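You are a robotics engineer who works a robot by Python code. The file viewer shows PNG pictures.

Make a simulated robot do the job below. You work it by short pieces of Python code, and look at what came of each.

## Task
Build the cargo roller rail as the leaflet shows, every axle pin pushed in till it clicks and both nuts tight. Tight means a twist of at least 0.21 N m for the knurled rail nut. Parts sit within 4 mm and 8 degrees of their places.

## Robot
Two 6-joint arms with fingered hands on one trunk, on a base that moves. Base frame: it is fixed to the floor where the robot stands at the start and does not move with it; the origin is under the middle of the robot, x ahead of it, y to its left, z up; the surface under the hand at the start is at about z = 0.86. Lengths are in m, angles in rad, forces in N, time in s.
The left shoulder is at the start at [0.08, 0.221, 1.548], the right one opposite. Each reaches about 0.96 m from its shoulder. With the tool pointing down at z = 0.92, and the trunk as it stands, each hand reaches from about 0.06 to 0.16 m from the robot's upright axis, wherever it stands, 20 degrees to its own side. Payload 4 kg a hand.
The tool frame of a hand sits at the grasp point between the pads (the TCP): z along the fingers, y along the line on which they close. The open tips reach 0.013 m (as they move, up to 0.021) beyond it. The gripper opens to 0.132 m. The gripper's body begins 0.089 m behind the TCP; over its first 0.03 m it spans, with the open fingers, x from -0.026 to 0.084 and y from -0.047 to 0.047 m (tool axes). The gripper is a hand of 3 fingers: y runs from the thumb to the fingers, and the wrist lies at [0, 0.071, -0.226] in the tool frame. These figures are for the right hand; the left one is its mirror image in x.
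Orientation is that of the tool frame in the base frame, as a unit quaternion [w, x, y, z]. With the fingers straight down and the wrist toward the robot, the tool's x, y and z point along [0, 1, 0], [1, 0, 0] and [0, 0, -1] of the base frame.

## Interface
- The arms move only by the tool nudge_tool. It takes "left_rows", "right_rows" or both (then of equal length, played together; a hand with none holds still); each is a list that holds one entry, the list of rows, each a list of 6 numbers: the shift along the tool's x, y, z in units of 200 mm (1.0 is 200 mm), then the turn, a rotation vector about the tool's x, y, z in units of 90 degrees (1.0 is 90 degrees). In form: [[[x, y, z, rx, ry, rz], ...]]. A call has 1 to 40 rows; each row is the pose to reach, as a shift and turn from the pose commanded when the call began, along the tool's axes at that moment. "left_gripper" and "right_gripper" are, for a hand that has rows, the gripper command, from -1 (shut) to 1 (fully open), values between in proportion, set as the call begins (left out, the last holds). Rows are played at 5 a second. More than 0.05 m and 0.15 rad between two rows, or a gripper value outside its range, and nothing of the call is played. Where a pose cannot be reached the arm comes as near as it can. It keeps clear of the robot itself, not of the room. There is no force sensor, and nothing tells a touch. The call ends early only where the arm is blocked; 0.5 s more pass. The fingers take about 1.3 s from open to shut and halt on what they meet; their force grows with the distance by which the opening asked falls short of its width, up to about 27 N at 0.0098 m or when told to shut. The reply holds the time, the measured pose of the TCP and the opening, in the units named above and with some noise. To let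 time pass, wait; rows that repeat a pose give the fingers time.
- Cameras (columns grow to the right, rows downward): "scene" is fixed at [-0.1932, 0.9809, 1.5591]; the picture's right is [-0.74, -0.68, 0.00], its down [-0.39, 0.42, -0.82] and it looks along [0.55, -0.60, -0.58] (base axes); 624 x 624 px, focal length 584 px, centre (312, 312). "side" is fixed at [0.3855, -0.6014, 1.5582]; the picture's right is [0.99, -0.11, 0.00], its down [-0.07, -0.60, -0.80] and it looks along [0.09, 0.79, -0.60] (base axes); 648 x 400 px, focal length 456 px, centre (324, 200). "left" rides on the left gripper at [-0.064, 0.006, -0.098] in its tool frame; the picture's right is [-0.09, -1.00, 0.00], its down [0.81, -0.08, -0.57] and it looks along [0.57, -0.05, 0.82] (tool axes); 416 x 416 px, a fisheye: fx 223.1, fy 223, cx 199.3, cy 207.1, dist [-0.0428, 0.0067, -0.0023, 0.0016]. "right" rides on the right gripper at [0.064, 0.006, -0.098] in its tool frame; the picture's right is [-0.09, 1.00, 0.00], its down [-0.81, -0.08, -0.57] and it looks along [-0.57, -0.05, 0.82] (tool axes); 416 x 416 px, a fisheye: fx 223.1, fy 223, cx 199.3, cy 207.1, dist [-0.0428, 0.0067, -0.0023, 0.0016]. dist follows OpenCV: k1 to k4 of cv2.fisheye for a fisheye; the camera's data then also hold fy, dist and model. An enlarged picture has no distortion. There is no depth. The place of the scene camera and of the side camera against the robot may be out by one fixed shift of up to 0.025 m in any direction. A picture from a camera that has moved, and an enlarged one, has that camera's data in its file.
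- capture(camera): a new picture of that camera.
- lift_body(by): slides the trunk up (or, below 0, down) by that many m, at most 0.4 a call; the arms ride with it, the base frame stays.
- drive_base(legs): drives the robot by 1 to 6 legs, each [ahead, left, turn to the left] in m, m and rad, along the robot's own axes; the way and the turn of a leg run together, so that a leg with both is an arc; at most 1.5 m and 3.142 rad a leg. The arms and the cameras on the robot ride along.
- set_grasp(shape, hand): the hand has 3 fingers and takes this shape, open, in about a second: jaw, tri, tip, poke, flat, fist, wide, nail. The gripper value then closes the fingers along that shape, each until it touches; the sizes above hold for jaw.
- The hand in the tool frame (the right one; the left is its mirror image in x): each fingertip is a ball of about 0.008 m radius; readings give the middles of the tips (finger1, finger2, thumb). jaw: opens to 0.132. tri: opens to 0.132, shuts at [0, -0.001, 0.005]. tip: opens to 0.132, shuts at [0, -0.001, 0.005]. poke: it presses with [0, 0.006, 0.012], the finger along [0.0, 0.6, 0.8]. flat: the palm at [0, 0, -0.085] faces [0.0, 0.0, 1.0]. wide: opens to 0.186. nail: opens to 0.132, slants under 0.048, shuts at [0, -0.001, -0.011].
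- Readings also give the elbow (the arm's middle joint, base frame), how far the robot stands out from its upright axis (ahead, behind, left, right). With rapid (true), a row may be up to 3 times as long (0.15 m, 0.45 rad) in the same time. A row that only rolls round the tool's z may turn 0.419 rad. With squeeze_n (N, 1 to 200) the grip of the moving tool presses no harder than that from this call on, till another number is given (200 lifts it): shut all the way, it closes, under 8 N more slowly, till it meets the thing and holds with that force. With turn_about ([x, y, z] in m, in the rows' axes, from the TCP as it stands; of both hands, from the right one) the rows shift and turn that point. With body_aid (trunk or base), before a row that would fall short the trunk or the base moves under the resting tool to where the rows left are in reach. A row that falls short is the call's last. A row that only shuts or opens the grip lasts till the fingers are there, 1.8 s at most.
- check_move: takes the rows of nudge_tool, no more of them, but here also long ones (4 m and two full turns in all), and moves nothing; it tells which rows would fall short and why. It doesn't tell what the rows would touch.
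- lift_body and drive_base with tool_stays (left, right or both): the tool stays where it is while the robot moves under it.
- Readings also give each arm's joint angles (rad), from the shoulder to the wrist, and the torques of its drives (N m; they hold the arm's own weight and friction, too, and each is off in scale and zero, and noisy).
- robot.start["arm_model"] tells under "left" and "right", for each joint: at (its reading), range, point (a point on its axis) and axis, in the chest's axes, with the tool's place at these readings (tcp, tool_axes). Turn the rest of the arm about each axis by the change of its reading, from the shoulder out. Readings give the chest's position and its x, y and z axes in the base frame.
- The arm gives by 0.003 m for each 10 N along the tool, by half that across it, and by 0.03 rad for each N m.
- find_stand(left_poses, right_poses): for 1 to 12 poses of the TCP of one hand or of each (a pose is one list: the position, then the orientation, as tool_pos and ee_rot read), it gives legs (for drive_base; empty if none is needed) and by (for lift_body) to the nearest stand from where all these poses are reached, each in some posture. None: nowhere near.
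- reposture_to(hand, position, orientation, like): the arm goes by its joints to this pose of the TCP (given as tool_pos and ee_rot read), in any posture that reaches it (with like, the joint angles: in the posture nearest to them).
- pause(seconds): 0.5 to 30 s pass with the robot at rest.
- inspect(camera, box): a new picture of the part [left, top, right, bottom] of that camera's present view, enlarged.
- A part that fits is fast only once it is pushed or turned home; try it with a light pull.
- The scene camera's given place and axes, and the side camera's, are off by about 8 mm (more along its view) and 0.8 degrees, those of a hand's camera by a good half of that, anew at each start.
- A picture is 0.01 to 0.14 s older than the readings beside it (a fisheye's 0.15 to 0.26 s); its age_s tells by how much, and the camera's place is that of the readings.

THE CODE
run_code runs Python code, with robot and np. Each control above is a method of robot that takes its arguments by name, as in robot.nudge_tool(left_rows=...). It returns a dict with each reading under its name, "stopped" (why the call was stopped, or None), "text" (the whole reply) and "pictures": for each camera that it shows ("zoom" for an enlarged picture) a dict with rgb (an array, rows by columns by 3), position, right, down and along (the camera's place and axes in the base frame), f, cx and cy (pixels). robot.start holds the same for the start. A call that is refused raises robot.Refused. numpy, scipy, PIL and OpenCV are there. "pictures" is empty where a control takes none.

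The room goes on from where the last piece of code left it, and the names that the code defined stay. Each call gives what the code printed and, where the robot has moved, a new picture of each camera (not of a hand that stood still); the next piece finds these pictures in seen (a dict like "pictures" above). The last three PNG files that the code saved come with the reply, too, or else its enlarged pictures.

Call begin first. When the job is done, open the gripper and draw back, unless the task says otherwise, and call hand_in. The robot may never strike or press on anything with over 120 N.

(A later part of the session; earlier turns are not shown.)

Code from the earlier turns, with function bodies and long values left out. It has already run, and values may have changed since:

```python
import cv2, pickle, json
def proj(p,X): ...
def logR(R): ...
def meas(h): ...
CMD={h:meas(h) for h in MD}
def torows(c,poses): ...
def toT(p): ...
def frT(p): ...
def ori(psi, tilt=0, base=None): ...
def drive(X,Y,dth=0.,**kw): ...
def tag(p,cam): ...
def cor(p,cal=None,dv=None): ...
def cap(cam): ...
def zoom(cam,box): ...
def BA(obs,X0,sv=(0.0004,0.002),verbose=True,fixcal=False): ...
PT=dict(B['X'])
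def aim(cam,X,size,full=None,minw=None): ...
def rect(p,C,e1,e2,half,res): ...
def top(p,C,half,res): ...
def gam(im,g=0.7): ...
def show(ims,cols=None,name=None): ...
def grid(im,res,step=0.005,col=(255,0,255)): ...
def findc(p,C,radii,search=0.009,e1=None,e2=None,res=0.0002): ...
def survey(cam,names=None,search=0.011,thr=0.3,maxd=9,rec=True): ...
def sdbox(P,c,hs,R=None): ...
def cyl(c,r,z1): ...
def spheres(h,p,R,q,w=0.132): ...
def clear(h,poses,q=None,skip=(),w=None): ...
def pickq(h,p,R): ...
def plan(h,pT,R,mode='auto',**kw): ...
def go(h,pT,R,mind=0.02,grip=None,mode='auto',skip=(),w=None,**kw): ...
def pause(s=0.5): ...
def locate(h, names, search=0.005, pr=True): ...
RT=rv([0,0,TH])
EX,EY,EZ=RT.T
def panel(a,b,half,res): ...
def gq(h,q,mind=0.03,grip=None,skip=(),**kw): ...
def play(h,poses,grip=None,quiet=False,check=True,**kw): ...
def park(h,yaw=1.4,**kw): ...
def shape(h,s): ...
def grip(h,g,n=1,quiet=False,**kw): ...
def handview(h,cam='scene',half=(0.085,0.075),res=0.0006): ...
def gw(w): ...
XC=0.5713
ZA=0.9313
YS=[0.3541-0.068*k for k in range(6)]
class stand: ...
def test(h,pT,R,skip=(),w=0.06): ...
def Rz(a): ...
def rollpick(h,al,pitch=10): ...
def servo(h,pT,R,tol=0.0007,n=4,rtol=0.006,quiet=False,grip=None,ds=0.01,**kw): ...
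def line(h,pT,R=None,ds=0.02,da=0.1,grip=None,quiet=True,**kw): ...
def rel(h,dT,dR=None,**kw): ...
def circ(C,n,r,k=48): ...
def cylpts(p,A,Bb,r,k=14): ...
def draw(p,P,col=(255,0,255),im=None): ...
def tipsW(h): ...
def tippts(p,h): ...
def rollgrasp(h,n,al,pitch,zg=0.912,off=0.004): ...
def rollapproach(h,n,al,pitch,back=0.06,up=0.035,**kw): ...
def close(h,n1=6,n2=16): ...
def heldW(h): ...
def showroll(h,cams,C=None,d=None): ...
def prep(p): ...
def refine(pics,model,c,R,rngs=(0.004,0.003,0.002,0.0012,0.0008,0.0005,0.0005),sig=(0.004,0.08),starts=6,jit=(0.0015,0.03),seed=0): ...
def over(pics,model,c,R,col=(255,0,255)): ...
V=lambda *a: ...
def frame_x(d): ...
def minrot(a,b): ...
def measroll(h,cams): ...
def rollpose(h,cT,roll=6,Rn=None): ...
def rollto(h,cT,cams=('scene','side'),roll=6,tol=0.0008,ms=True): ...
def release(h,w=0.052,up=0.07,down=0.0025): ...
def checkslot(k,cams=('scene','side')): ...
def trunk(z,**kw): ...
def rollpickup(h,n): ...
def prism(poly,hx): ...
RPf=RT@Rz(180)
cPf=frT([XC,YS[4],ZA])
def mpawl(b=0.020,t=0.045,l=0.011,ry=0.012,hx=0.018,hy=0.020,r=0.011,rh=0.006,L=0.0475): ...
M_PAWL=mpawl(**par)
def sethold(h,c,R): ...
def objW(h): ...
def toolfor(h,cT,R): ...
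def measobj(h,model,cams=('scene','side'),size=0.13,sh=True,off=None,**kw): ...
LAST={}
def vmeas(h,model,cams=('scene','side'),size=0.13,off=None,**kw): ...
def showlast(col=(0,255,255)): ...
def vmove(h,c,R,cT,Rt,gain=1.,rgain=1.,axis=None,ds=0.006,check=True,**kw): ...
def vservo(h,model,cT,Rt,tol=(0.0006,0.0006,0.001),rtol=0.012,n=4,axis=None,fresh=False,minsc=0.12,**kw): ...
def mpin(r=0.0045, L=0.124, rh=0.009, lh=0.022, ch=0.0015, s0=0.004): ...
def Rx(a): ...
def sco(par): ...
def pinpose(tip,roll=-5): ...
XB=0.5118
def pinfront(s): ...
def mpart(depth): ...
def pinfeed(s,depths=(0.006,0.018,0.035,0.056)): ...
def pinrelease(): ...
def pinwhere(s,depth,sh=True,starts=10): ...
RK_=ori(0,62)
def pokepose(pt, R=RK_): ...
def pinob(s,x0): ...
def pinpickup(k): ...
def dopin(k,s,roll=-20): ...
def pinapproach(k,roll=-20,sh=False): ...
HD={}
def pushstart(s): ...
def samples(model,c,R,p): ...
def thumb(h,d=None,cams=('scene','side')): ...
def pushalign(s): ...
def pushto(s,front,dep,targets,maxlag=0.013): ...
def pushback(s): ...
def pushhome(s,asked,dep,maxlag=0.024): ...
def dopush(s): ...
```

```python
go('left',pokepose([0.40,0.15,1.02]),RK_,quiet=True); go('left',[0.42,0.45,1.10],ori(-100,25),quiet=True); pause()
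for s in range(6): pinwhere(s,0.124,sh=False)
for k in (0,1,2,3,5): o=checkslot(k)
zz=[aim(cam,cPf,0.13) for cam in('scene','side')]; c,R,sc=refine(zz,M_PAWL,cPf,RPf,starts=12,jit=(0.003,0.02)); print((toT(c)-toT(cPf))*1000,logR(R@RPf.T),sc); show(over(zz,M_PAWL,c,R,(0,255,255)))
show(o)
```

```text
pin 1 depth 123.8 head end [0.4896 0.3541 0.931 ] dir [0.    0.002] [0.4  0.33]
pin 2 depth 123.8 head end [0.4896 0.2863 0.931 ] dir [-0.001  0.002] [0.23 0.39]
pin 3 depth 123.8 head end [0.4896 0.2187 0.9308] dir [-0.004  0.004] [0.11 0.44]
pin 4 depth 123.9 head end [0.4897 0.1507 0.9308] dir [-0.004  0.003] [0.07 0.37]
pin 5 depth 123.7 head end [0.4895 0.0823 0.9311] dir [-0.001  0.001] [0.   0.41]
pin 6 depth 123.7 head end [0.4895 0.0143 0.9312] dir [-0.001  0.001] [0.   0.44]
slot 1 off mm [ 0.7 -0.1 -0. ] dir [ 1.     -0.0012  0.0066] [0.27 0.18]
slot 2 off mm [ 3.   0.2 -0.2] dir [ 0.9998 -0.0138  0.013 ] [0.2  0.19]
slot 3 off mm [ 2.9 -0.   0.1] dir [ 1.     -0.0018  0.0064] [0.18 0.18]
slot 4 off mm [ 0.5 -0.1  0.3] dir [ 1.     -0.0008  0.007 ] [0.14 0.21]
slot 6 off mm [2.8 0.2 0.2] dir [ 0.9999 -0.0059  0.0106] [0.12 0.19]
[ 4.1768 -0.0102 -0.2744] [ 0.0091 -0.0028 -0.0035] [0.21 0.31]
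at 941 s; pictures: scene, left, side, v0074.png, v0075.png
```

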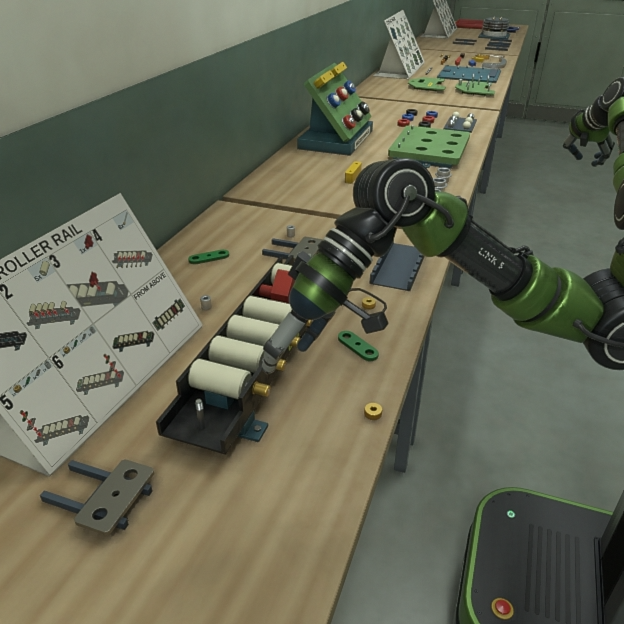

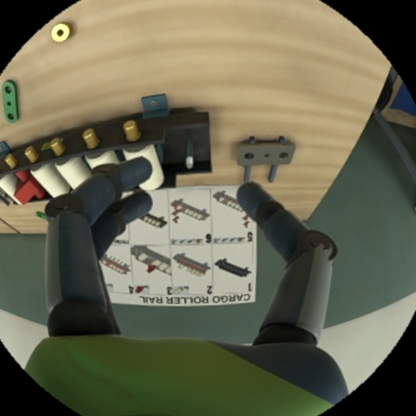

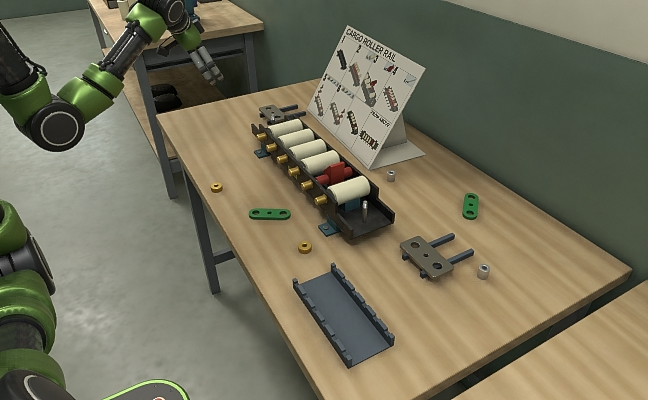

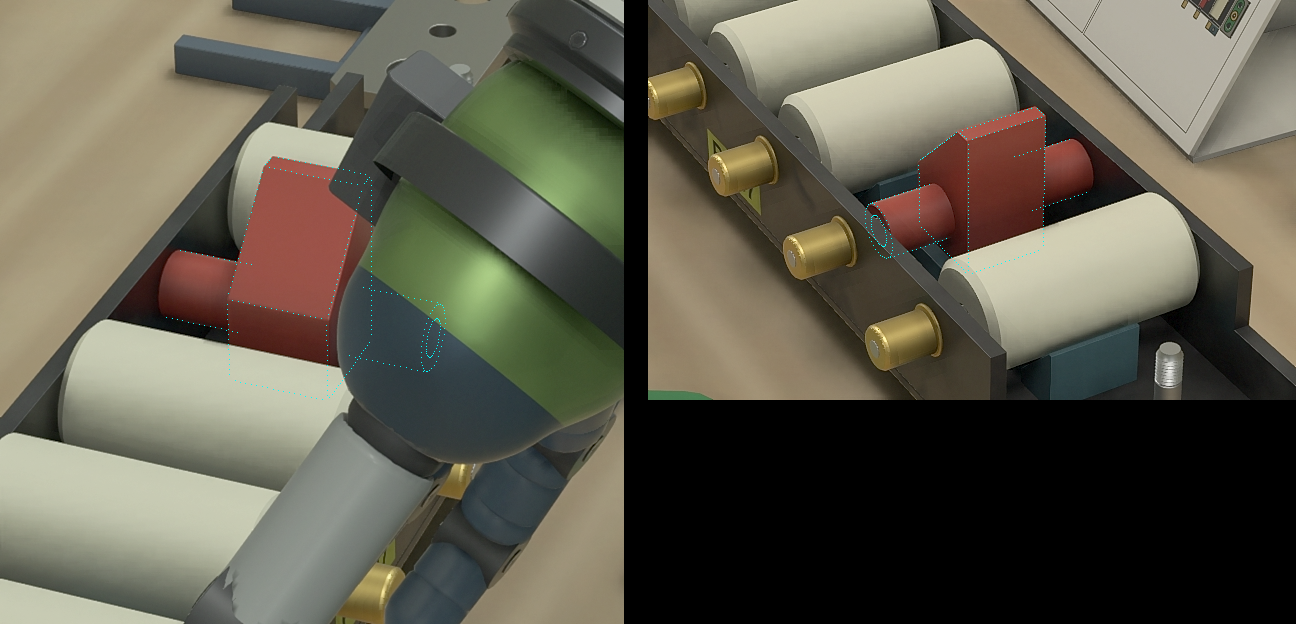

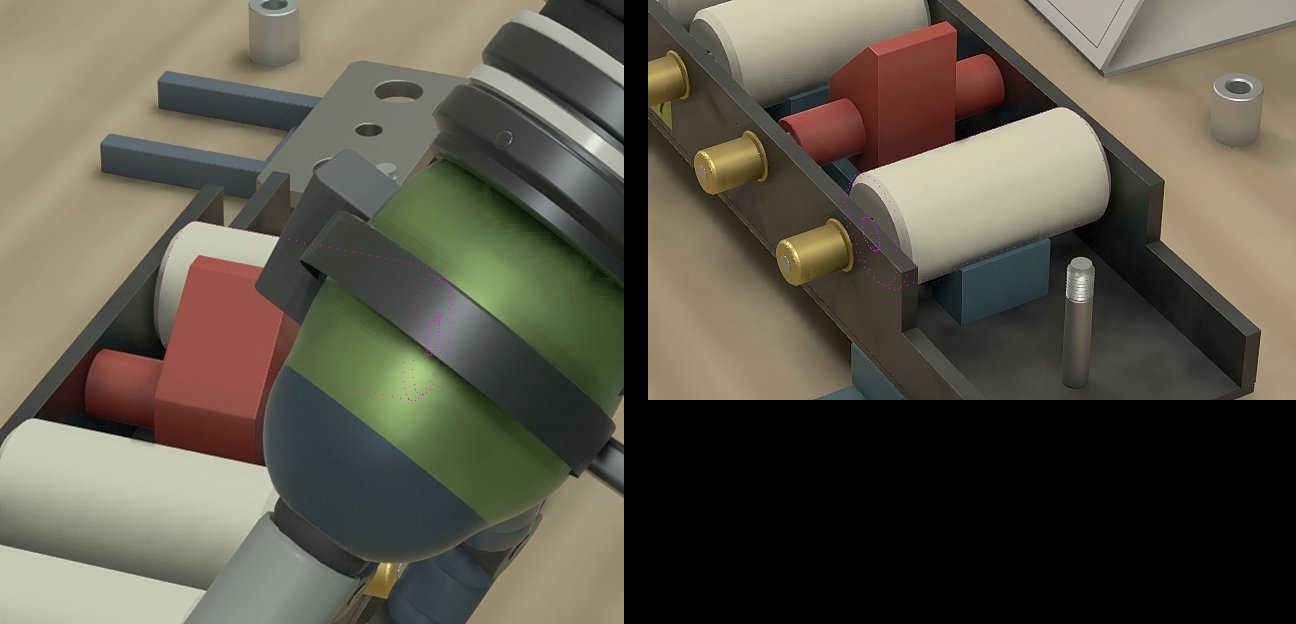

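```python
park('left',quiet=True); pause()
def edgescore(p,P,T):
    prep(p); uv=proj(p,P); t=proj(p,P+T*1e-4)-uv; t/=np.linalg.norm(t,axis=1)[:,None]; n=np.c_[-t[:,1],t[:,0]]
    X=(uv[:,:1]-0.5).astype(np.float32);Y=(uv[:,1:]-0.5).astype(np.float32)
    gx=cv2.remap(p['gx'],X,Y,cv2.INTER_LINEAR)[:,0];gy=cv2.remap(p['gy'],X,Y,cv2.INTER_LINEAR)[:,0]
    g=np.linalg.norm(gx*n[:,:1]+gy*n[:,1:],axis=1); return np.minimum(g,8).mean()
def arc(C,r,a0,a1,n=25):
    a=np.radians(np.linspace(a0,a1,n)); P=C+r*(np.sin(a)[:,None]*EY+np.cos(a)[:,None]*EZ); return P,np.cross(EX,P-C)/r
def axial(k,cams=('scene','side'),pr=True):
    C=frT([XC,YS[k],ZA-0.0002]); zz=[aim(cam,C,0.13) for cam in cams]; dx=np.arange(-0.006,0.0061,0.0001); out=[]; ims=[]
    for z in zz:
        s=np.sign((z['position']-C)@EY); a0,a1=(-20*s,45*s)
        near=np.array([edgescore(z,*arc(C+EX*(d-0.0475),0.0204,a0,a1))+edgescore(z,*arc(C+EX*(d-0.0449),0.023,a0,a1)) for d in dx])
        far=np.array([edgescore(z,*arc(C+EX*(d+0.0449),0.023,0,75*s)) for d in dx])
        out+=[dx[near.argmax()],dx[far.argmax()]]
        ims.append(draw(z,np.r_[arc(C+EX*(out[-2]-0.0475),0.0204,a0,a1)[0],arc(C+EX*(out[-2]-0.0449),0.023,a0,a1)[0],arc(C+EX*(out[-1]+0.0449),0.023,0,75*s)[0]]))
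    if pr: print('roller',k+1,(np.array(out)*1000).round(1))
    LAST['ims']=ims; return np.array(out)
for k in (0,1,2,3,5): axial(k)
show(LAST['ims'])
```

```text
roller 1 [4.5 4.3 4.6 2.9]
roller 2 [4.4 4.3 4.6 2.9]
roller 3 [4.4 4.4 4.5 3.1]
roller 4 [4.5 4.4 4.6 2.9]
roller 6 [4.4 4.4 4.5 2.8]
at 945 s; pictures: scene, left, side, v0076.png
```

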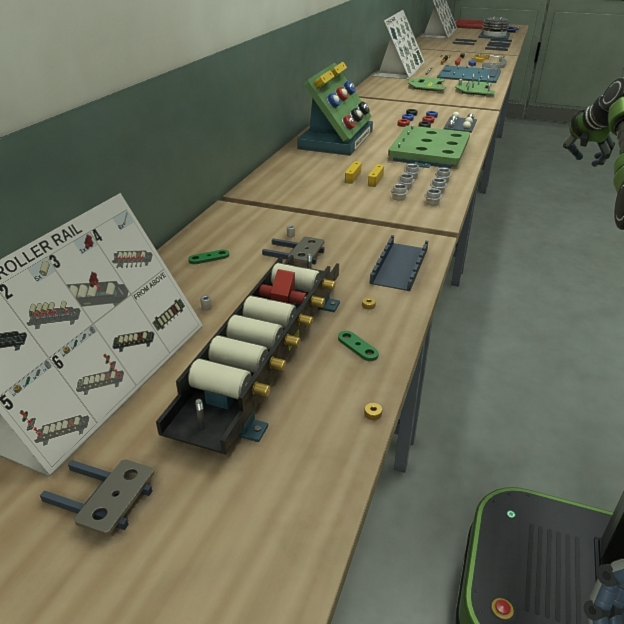

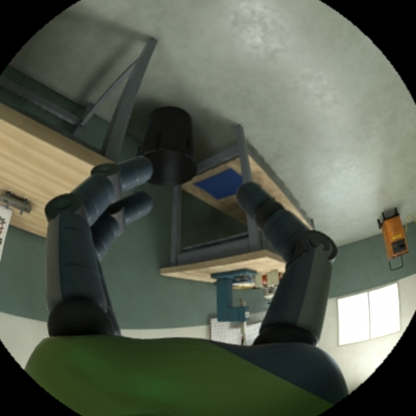

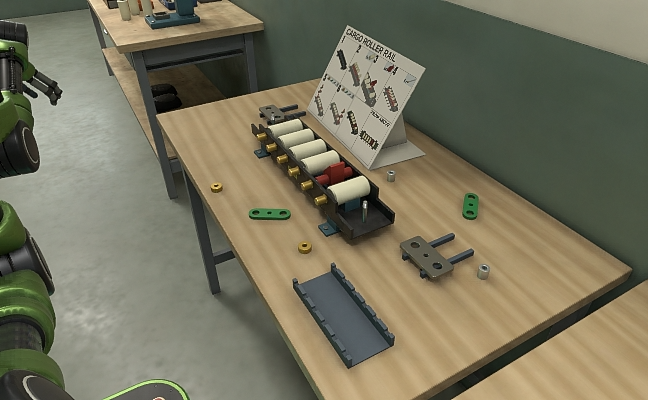

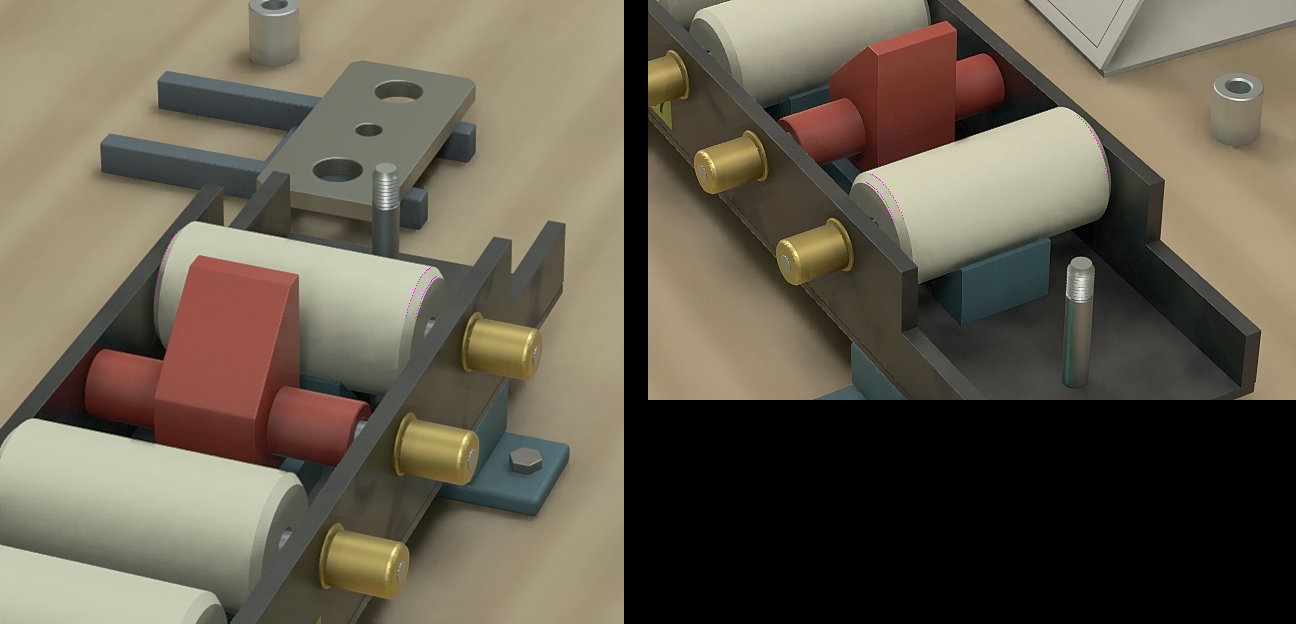

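```python
drive(0.02,0.11); trunk(1.54)
RV=ori(-90,0)
for k in (0,5): print(test('right',[0.56,YS[k],0.964],RV,['rail'],0.012),test('right',[0.56,YS[k],1.0],RV,['rail'],0.012))
go('right',[0.42,-0.1,1.08],Rx(-10)@ori(-100,10),quiet=True,grip=gw(0.012))
def centreoff(k): o=axial(k); return np.median([o[0],o[2]])-0.0005
def slide(k,press=0.003,x0=0.566):
    go('right',[x0,YS[k],1.0],RV,quiet=True,mind=0.01); zc=ZA+np.sqrt(0.0313**2-0.0143**2)+0.0045
    line('right',[x0,YS[k],zc+0.005],ds=0.008); servo('right',[x0,YS[k],zc+0.005],RV,tol=0.001,n=3,rtol=0.015)
    rel('right',[0,0,-0.005-press],ds=0.002); pause(); off=centreoff(k)
    for i in range(5):
        if abs(off)<0.0009: break
        rel('right',[-np.clip(off,-0.003,0.004),0,0],ds=0.001); pause(); off=centreoff(k)
        print('   lag',(RT.T@(meas('right')[0]-CMD['right'][0])*1000).round(1))
    show(LAST['ims'])
    rel('right',[0,0,0.012],ds=0.003); rel('right',[0,0,0.03]); pause(); print('after',centreoff(k)); pinwhere(k,0.124,sh=False)
slide(0)
```

```text
base [ 0.019   0.1096 -0.0063] None
chest [-0.024, 0.1063, 1.5399] None
((0.033, 'pin0'), 1, 0.58, [-0.71, 0.76, 0.61, 0.63, -0.98, 2.02]) ((0.057, 'pin0'), 1, 0.77, [-0.71, 0.71, 0.8, 0.58, -1.1, 2.12])
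((0.013, 'pawl'), 5, 0.42, [-0.13, 0.24, 1.45, 0.69, -1.59, 1.74]) ((0.03, 'pawl'), 2, 0.34, [-0.13, 0.24, 1.55, 0.7, -1.67, 1.81])
CHECK: right hand would fall short: row 6, 7, 8, 9, 10, 11, 12, 13 (row 6: the arm would meet the robot's body; short by 0.013 m and 0.035 rad; another posture of the arm reaches the last pose; with body_aid the robot looks for a place from which the rows are in reach)
right fingertips at the last pose, as now bent (base frame): [[0.444, 0.06, 1.08], [0.421, 0.053, 1.074], [0.423, 0.096, 1.073]]
Traceback (most recent call last):
  File "code86", line 5, in <module>
    go('right',[0.42,-0.1,1.08],Rx(-10)@ori(-100,10),quiet=True,grip=gw(0.012))
    ~~^^^^^^^^^^^^^^^^^^^^^^^^^^^^^^^^^^^^^^^^^^^^^^^^^^^^^^^^^^^^^^^^^^^^^^^^^
  File "code19", line 61, in go
    r=play(h,ps,grip,**kw)
  File "code31", line 12, in play
    if 'every row is in reach' not in t: print('CHECK:',t); raise RuntimeError('reach')
                                                            ^^^^^^^^^^^^^^^^^^^^^^^^^^^
RuntimeError: reach
at 948 s; pictures: scene, right, left, side
```

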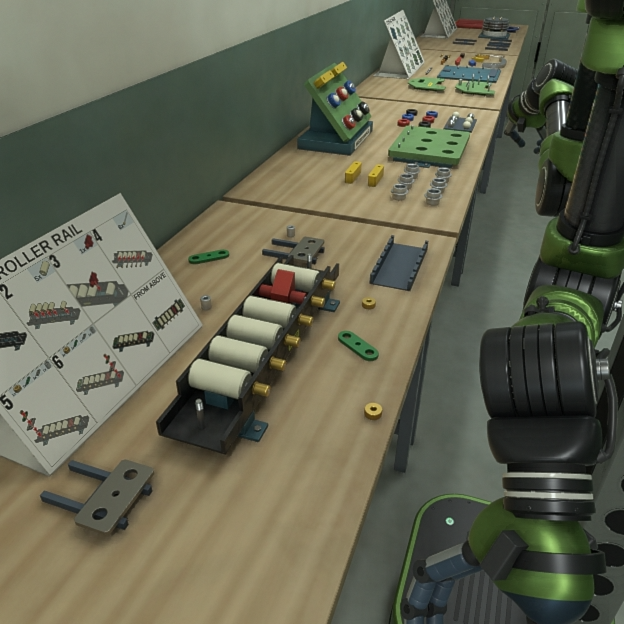

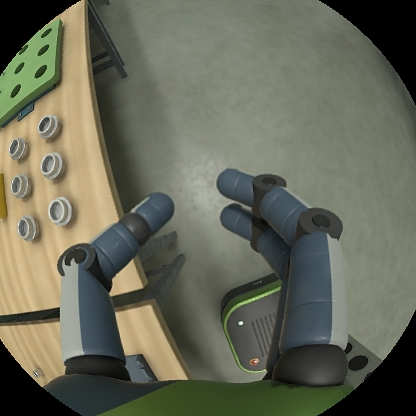

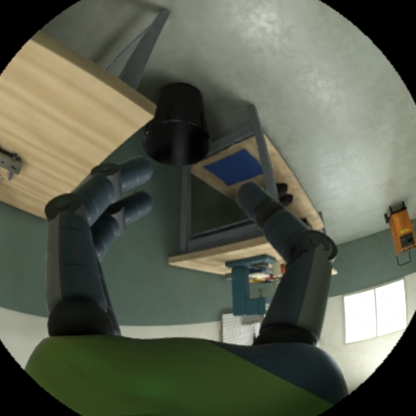

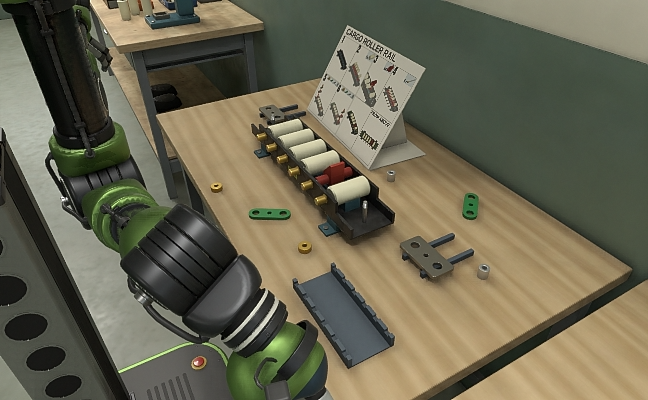

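```python
def reachok(h,ps_):
    if len(ps_)>40 or max(np.linalg.norm(logR(CMD[h][1].T@P[1])) for P in ps_)>2.9: return True
    return 'every row is in reach' in robot.check_move(**{h+'_rows':[torows(CMD[h],ps_)]})['text']
def go(h,pT,R,mind=0.02,grip=None,mode='auto',skip=(),w=None,**kw):
    for m in ([mode] if mode!='auto' else ['auto','joint']):
        ps_,c=plan(h,pT,R,m,skip=skip,w=w)
        if ps_ is None or c['d'][0]<mind or c['e']>2e-3: print('not planned',m,c); continue
        if not reachok(h,ps_): print('not in reach',m); continue
        r=play(h,ps_,grip,**kw)
        if r['stopped']: raise RuntimeError('stopped')
        return r
    raise RuntimeError('plan')
go('right',[0.50,-0.1,1.07],Rx(-10)@ori(-100,10),quiet=True,grip=gw(0.012))
def centreoff(k): o=axial(k); return np.median([o[0],o[2]])-0.0005
def slide(k,press=0.003,x0=0.566):
    go('right',[x0,YS[k],1.01],RV,quiet=True,mind=0.01); zc=ZA+np.sqrt(0.0313**2-0.0143**2)+0.0045
    line('right',[x0,YS[k],zc+0.005],ds=0.008); servo('right',[x0,YS[k],zc+0.005],RV,tol=0.001,n=3,rtol=0.015)
    rel('right',[0,0,-0.005-press],ds=0.002); pause(); off=centreoff(k)
    for i in range(5):
        if abs(off)<0.0009: break
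        rel('right',[-np.clip(off,-0.003,0.004),0,0],ds=0.001); pause(); off=centreoff(k)
        print('   lag',(RT.T@(meas('right')[0]-CMD['right'][0])*1000).round(1))
    show(LAST['ims'])
    rel('right',[0,0,0.012],ds=0.003); rel('right',[0,0,0.04]); pause(); print('after',centreoff(k)); pinwhere(k,0.124,sh=False)
slide(0)
```

```text
not in reach auto
servo 3 at [0.5666 0.3537 0.9693] err [ 0.6 -0.4  0.7] rot [-5. -5.  3.] cmd-tgt [-2.4  0.8  0.3]
roller 1 [4.3 4.4 4.5 3. ]
roller 1 [3.9 3.9 4.1 2.8]
   lag [ 5.5 -1.8  3.6]
roller 1 [3.5 3.6 3.7 2.5]
   lag [ 5.9 -1.9  3.2]
roller 1 [3.2 3.2 3.2 2.3]
   lag [ 3.9 -2.   2.3]
roller 1 [2.9 3.  3.1 2.1]
   lag [ 6.9 -2.6  2.4]
roller 1 [2.6 2.7 3.  1.4]
   lag [ 6.3 -0.   2.1]
roller 1 [2.  1.8 2.1 0.6]
after 0.0015500000000000205
pin 1 depth 123.8 head end [0.4896 0.3543 0.9309] dir [-0.001  0.002] [0.4  0.33]
at 975 s; pictures: scene, right, side, v0077.png
```

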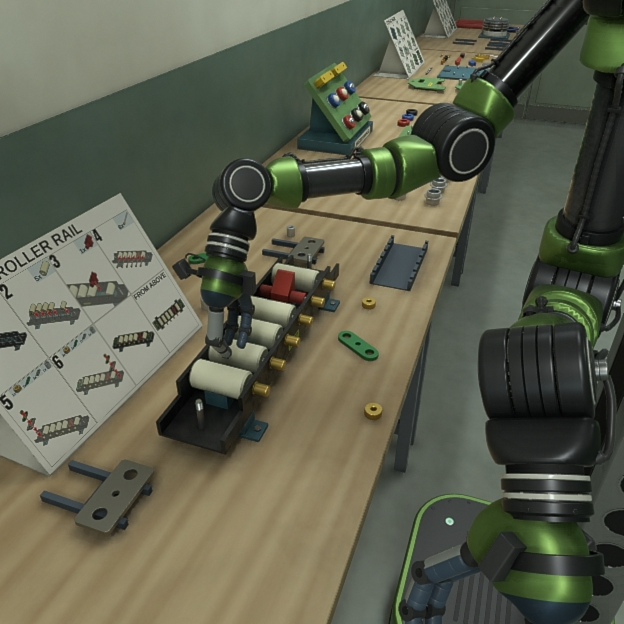

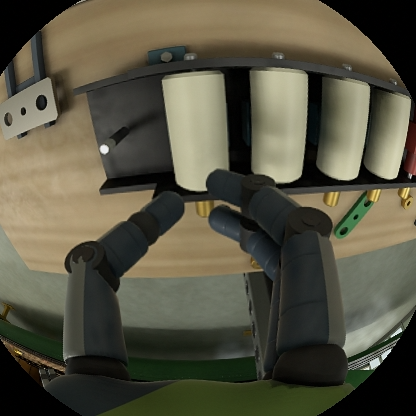

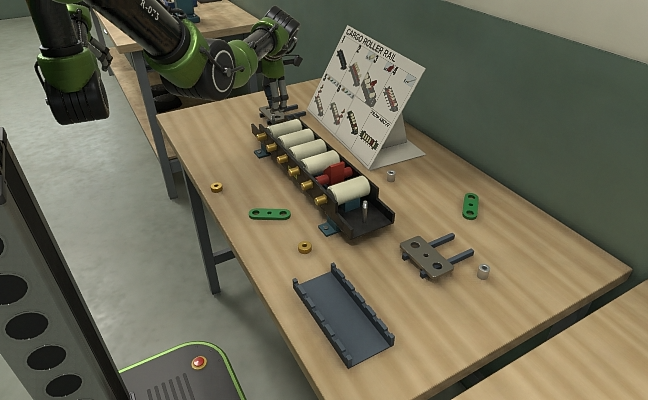

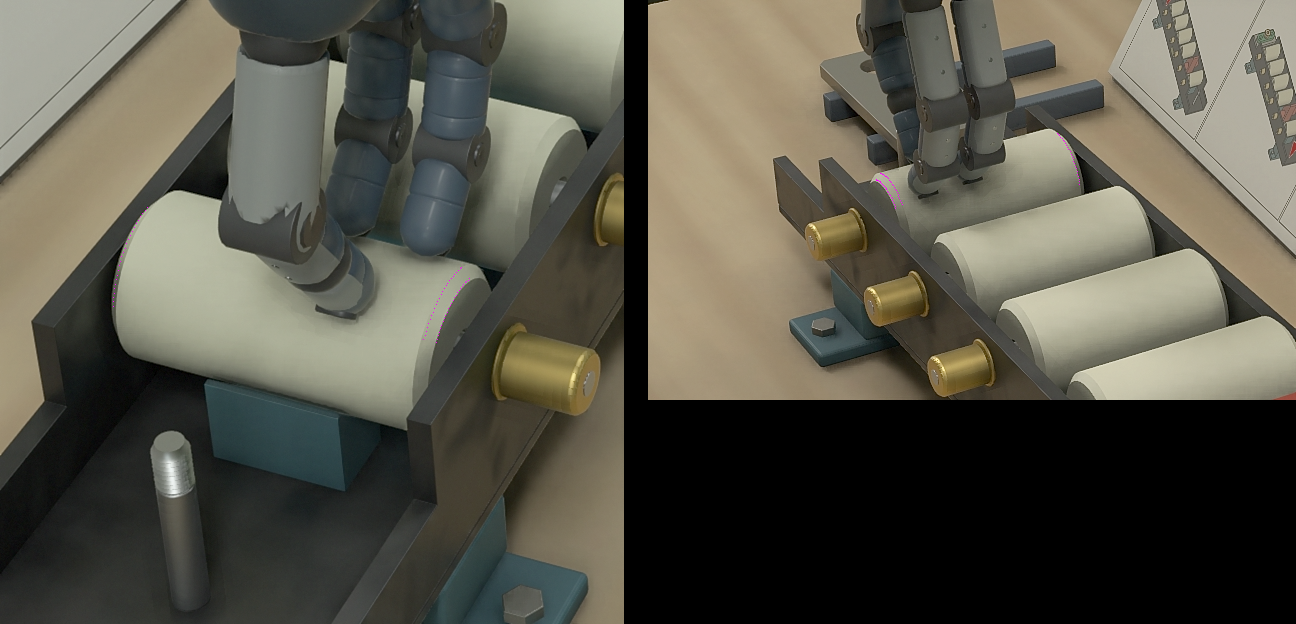

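```python
def slide2(k,x0=0.572,R=RV,dy=0.0):
    zc=ZA+0.013+0.0045
    go('right',[x0,YS[k]+dy,1.01],R,quiet=True,mind=0.005,grip=gw(0.047))
    line('right',[x0,YS[k]+dy,zc+0.015],ds=0.008); servo('right',[x0,YS[k]+dy,zc+0.015],R,tol=0.001,n=3,rtol=0.015,quiet=True)
    rel('right',[0,0,-0.015],ds=0.004); servo('right',[x0,YS[k]+dy,zc],R,tol=0.001,n=3,rtol=0.015)
    grip('right',-1,squeeze_n=6,quiet=True); pause(); grip('right',-1,2,squeeze_n=12); pause(); off=centreoff(k)
    for i in range(6):
        if off<0.0009: break
        rel('right',[-np.clip(off*0.8,0.001,0.003),0,0],ds=0.001); pause(); off=centreoff(k)
        print('   lag',(RT.T@(meas('right')[0]-CMD['right'][0])*1000).round(1))
    show(LAST['ims'])
    grip('right',gw(0.047),2,quiet=True,squeeze_n=8); pause()
    rel('right',[0,0,0.02],ds=0.005); rel('right',[0,0,0.045]); pause(); print('after',centreoff(k)); pinwhere(k,0.124,sh=False)
slide2(1)
```

```text
servo 3 at [0.5708 0.2866 0.949 ] err [-1.2  0.5  0.2] rot [0. 0. 3.] cmd-tgt [-3.6 -0.4  1.7]
w 0.0371 [[0.0125, 0.0268, 0.0051], [-0.0118, 0.0259, 0.005], [0.0002, -0.0261, 0.0031]]
roller 2 [4.4 4.3 4.6 3.9]
roller 2 [2.3 2.2 2.6 1.8]
   lag [ 3.9  0.5 -1.4]
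roller 2 [-0.2 -0.4 -0.1 -1.2]
   lag [ 2.8  0.2 -0.9]
roller 2 [-0.1 -0.3  0.1 -1.5]
after -0.0004999999999999844
pin 2 depth 123.8 head end [0.4896 0.2863 0.931 ] dir [-0.001  0.002] [0.4  0.38]
at 994 s; pictures: scene, right, side, v0078.png
```

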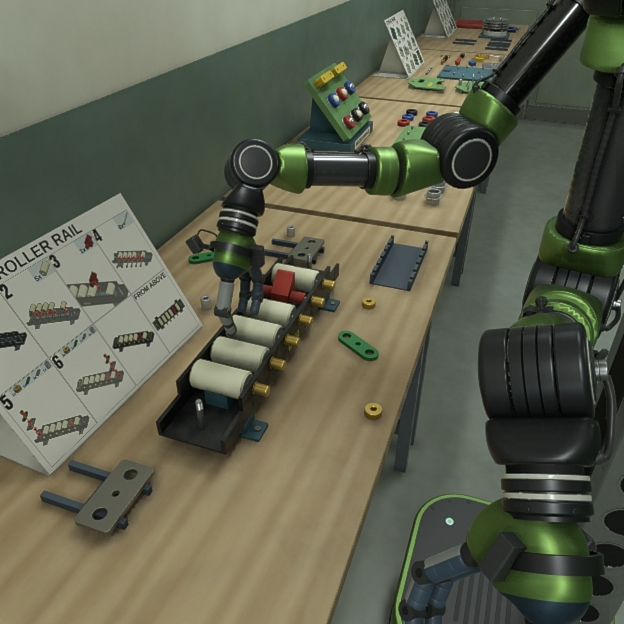

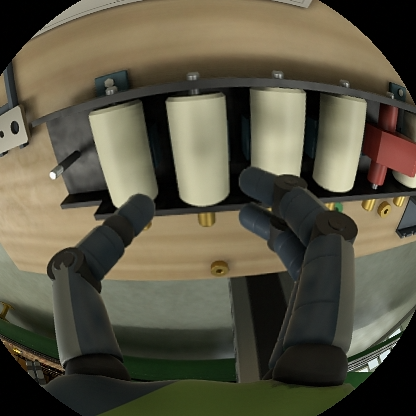

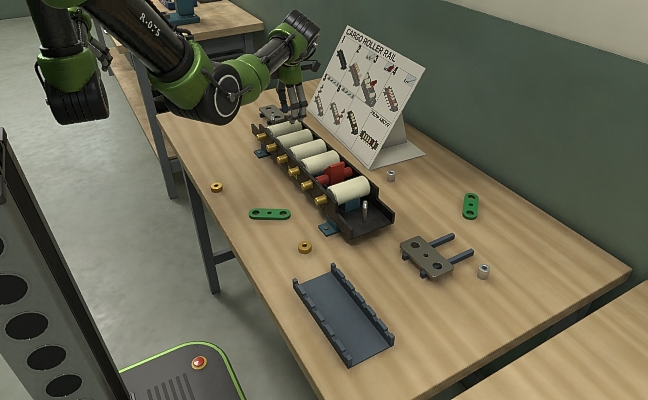

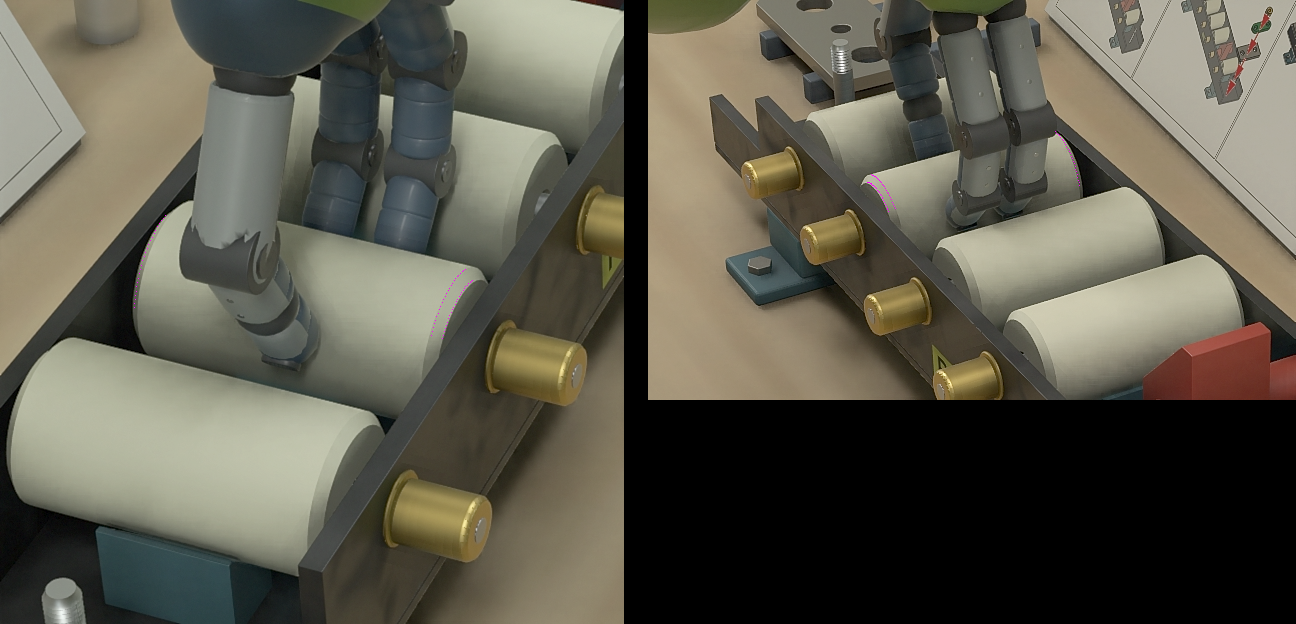

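```python
def slide2(k,x0=0.572,roll=0,w=0.047,hz=0.0175,offf=None):
    R=Rx(roll)@RV; zt=RT.T@R[:,2]; g=np.array([x0,YS[k],ZA])-hz*zt; offf=offf or (lambda:centreoff(k))
    go('right',np.r_[g[:2],1.015],R,quiet=True,mind=0.005,grip=gw(w))
    line('right',g+[0,0,0.045],ds=0.008); servo('right',g+[0,0,0.045],R,tol=0.001,n=3,rtol=0.015,quiet=True)
    rel('right',[0,0,-0.03],ds=0.005); servo('right',g+[0,0,0.015],R,tol=0.001,n=2,rtol=0.015,quiet=True)
    rel('right',[0,0,-0.015],ds=0.004); servo('right',g,R,tol=0.001,n=3,rtol=0.015)
    grip('right',-1,squeeze_n=6,quiet=True); pause(); grip('right',-1,2,squeeze_n=12); pause(); off=offf()
    for i in range(6):
        if off<0.0009: break
        rel('right',[-np.clip(off*0.8,0.001,0.003),0,0],ds=0.001); pause(); off=offf()
    show(LAST['ims'])
    grip('right',gw(w),2,quiet=True,squeeze_n=8); pause()
    rel('right',[0,0,0.02],ds=0.005); rel('right',[0,0,0.05]); pause(); print('after',offf()); pinwhere(k,0.124,sh=False)
slide2(2); slide2(3); slide2(5,roll=15)
```

```text
servo 0 at [0.572  0.2191 0.9484] err [ 0.   1.  -0.4] rot [-2.  0. -8.] cmd-tgt [-2.   1.3  0.8]
w 0.0371 [[0.0117, 0.0282, 0.0056], [-0.0126, 0.0276, 0.0053], [-0.0005, -0.0251, 0.0035]]
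roller 3 [4.4 4.4 4.5 4.6]
roller 3 [2.4 2.4 2.6 3.1]
roller 3 [0.7 0.7 0.9 0.7]
roller 3 [ 0.8  0.7  1.  -0.4]
after 0.00040000000000001796
pin 3 depth 123.8 head end [0.4896 0.2187 0.9307] dir [-0.004  0.004] [0.27 0.43]
servo 3 at [0.572  0.1516 0.9482] err [ 0.   1.5 -0.6] rot [ 2. -0. -1.] cmd-tgt [-2.3  0.5 -0.1]
w 0.0378 [[0.0114, 0.0264, 0.0056], [-0.0118, 0.0266, 0.0053], [0.0001, -0.0259, 0.0044]]
roller 4 [4.4 4.5 4.6 4.8]
roller 4 [2.3 2.2 2.5 2.7]
roller 4 [ 0.1 -0.1  0.2  1. ]
roller 4 [ 0.  -0.2  0.2 -1.6]
after -0.00039999999999998414
pin 4 depth 123.7 head end [0.4895 0.1502 0.9312] dir [-0.     0.001] [0.37 0.36]
servo 0 at [0.5711 0.01   0.9488] err [-0.9  0.5  0.6] rot [3. 0. 4.] cmd-tgt [-2.1  0.2  0.7]
w 0.0366 [[0.0115, 0.0271, 0.0047], [-0.012, 0.0259, 0.0055], [-0.0005, -0.0266, 0.0035]]
roller 6 [ 4.3  4.4  4.5 -6. ]
roller 6 [ 0.8  0.8  0.9 -6. ]
roller 6 [ 0.6  0.5  0.8 -1. ]
after 0.00020000000000001744
pin 6 depth 123.7 head end [0.4895 0.0142 0.9312] dir [-0.001  0.001] [0.34 0.4 ]
at 1054 s; pictures: scene, right, side, v0079.png, v0080.png, v0081.png
```

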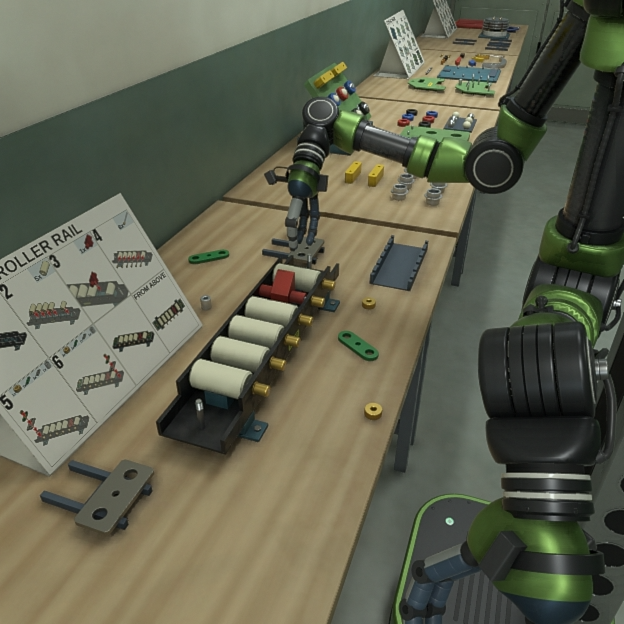

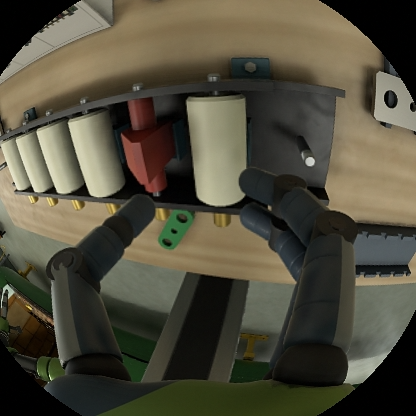

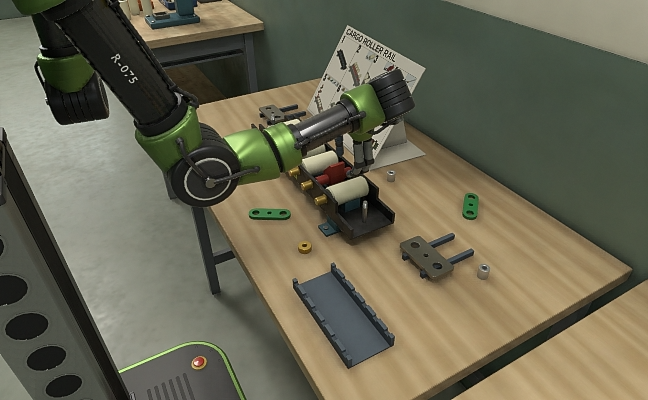

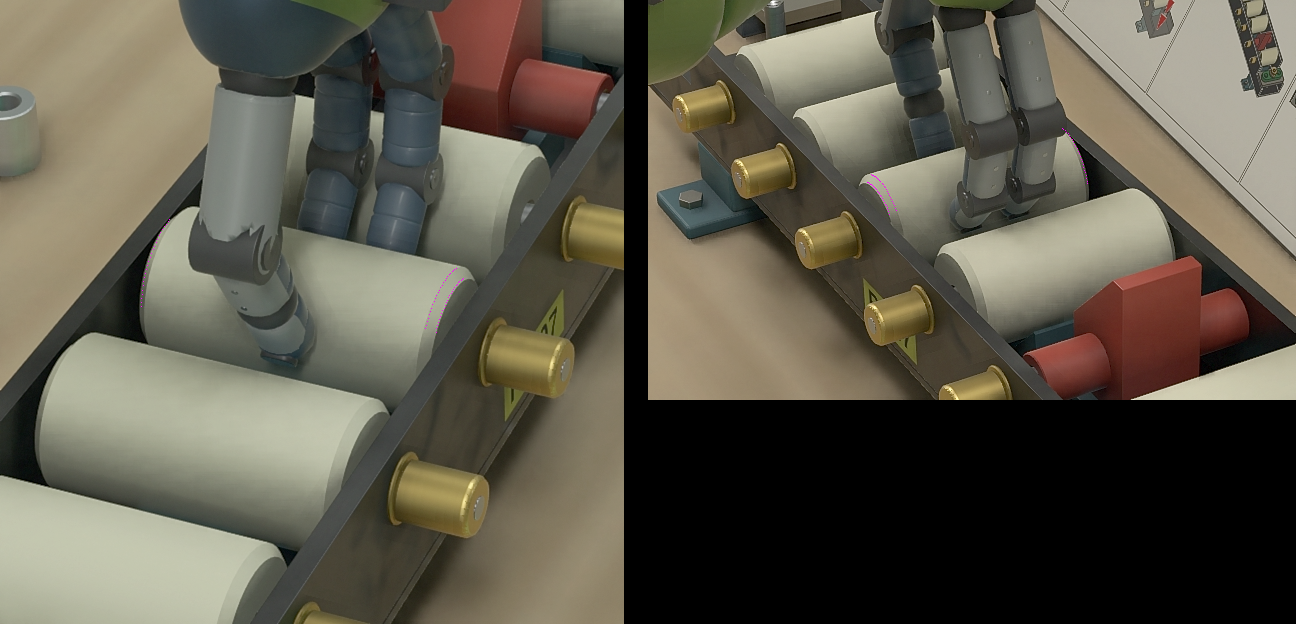

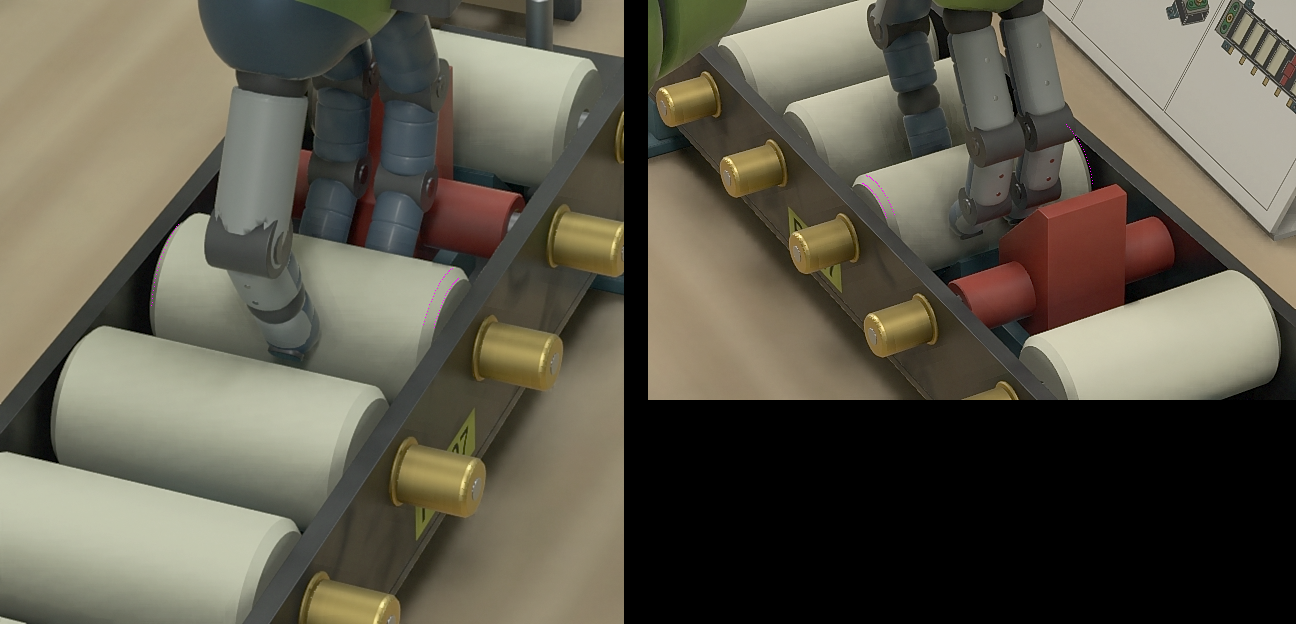

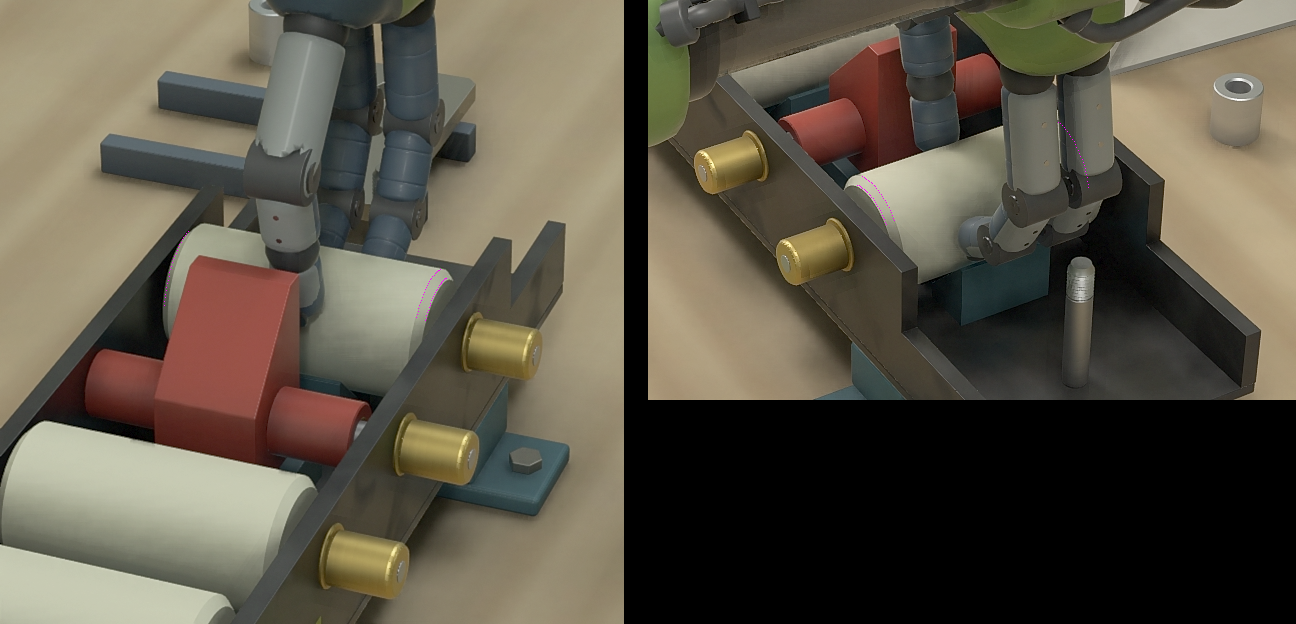

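```python
PX=[0.004]
def pawloff():
    c0=cPf+EX*PX[0]-EZ*0.0003; zz=[aim(cam,cPf,0.13) for cam in('scene','side')]
    c,R,sc=refine(zz,M_PAWL,c0,RPf,sig=(0.005,0.0005,0.0005,0.02,0.005,0.005),starts=14,jit=(0.003,0.01)); PX[0]=(c-cPf)@EX
    LAST['ims']=over(zz,M_PAWL,c,R,(0,255,255)); print('pawl',((toT(c)-toT(cPf))*1000).round(1),np.degrees(logR(R@RPf.T)).round(1),sc); return PX[0]
slide2(4,x0=0.5755,roll=-4,w=0.046,hz=0.012,offf=pawloff)
```

```text
servo 2 at [0.576  0.0835 0.944 ] err [0.5 0.6 0.7] rot [ 2. -0. -3.] cmd-tgt [-1.8 -0.7  0.7]
w 0.0372 [[0.0115, 0.0272, 0.004], [-0.0113, 0.027, 0.0051], [0.0007, -0.0253, 0.0025]]
pawl [ 3.4 -0.1 -0.3] [0.3 0.1 0. ] [0.25 0.22]
pawl [-0.1 -0.1 -0.3] [ 0.2 -0.  -0. ] [0.24 0.2 ]
pawl [-0.1 -0.  -0.4] [ 0.3  0.  -0. ] [0.28 0.24]
after -9.895659084989923e-05
pin 5 depth 123.7 head end [0.4895 0.0823 0.9312] dir [-0.001  0.001] [0.42 0.4 ]
at 1075 s; pictures: scene, right, side, v0082.png
```

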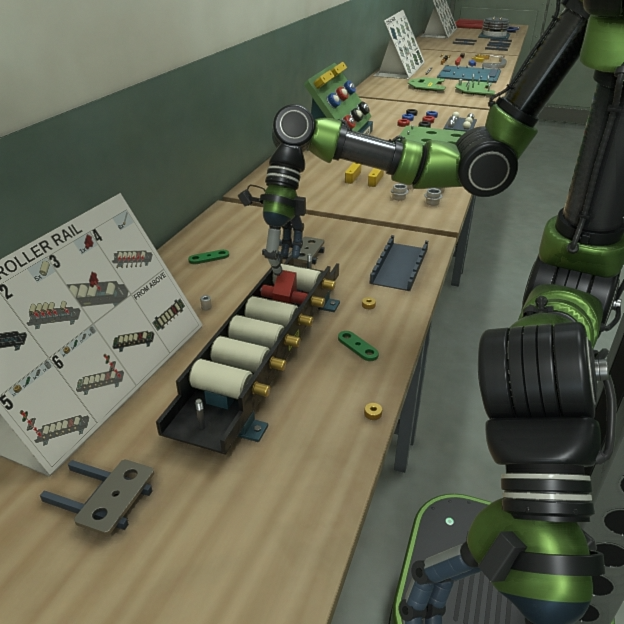

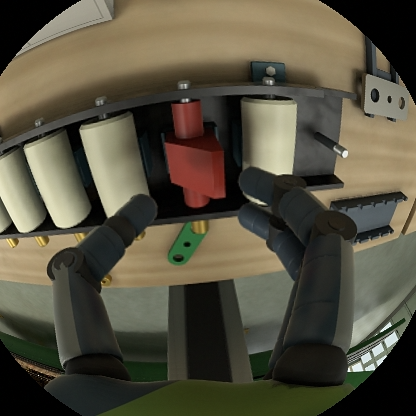

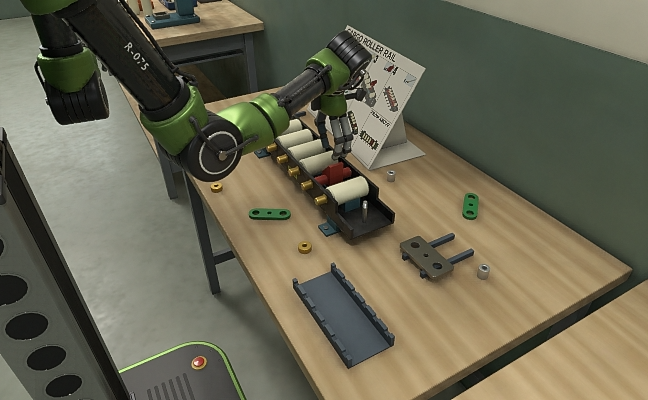

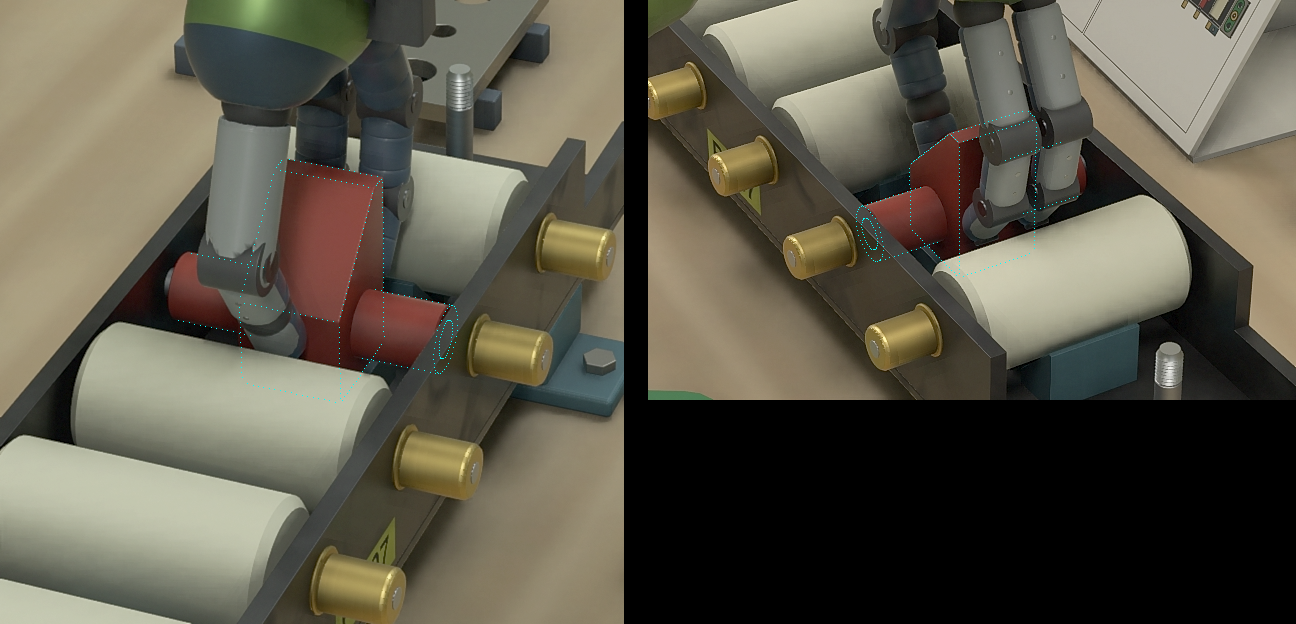

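```python
go('right',[0.60,-0.12,1.08],ori(-110,25),quiet=True); pause()
ims=[]
for n,cam in (('plate1','scene'),('plate2','right'),('link1','scene'),('link2','side')):
    z=aim(cam,PT[n],0.17); ims.append(grid(gam(top(z,PT[n],0.07,0.00035)),0.00035,0.01))
show(ims,2)
z1=aim('scene',PT['plate1']+0.02*EX,0.15); z2=aim('side',PT['plate2']+0.02*EX,0.13); show([gam(z1['rgb']),gam(z2['rgb'])])
```

```text
at 1077 s; pictures: scene, right, side, v0083.png, v0084.png
```

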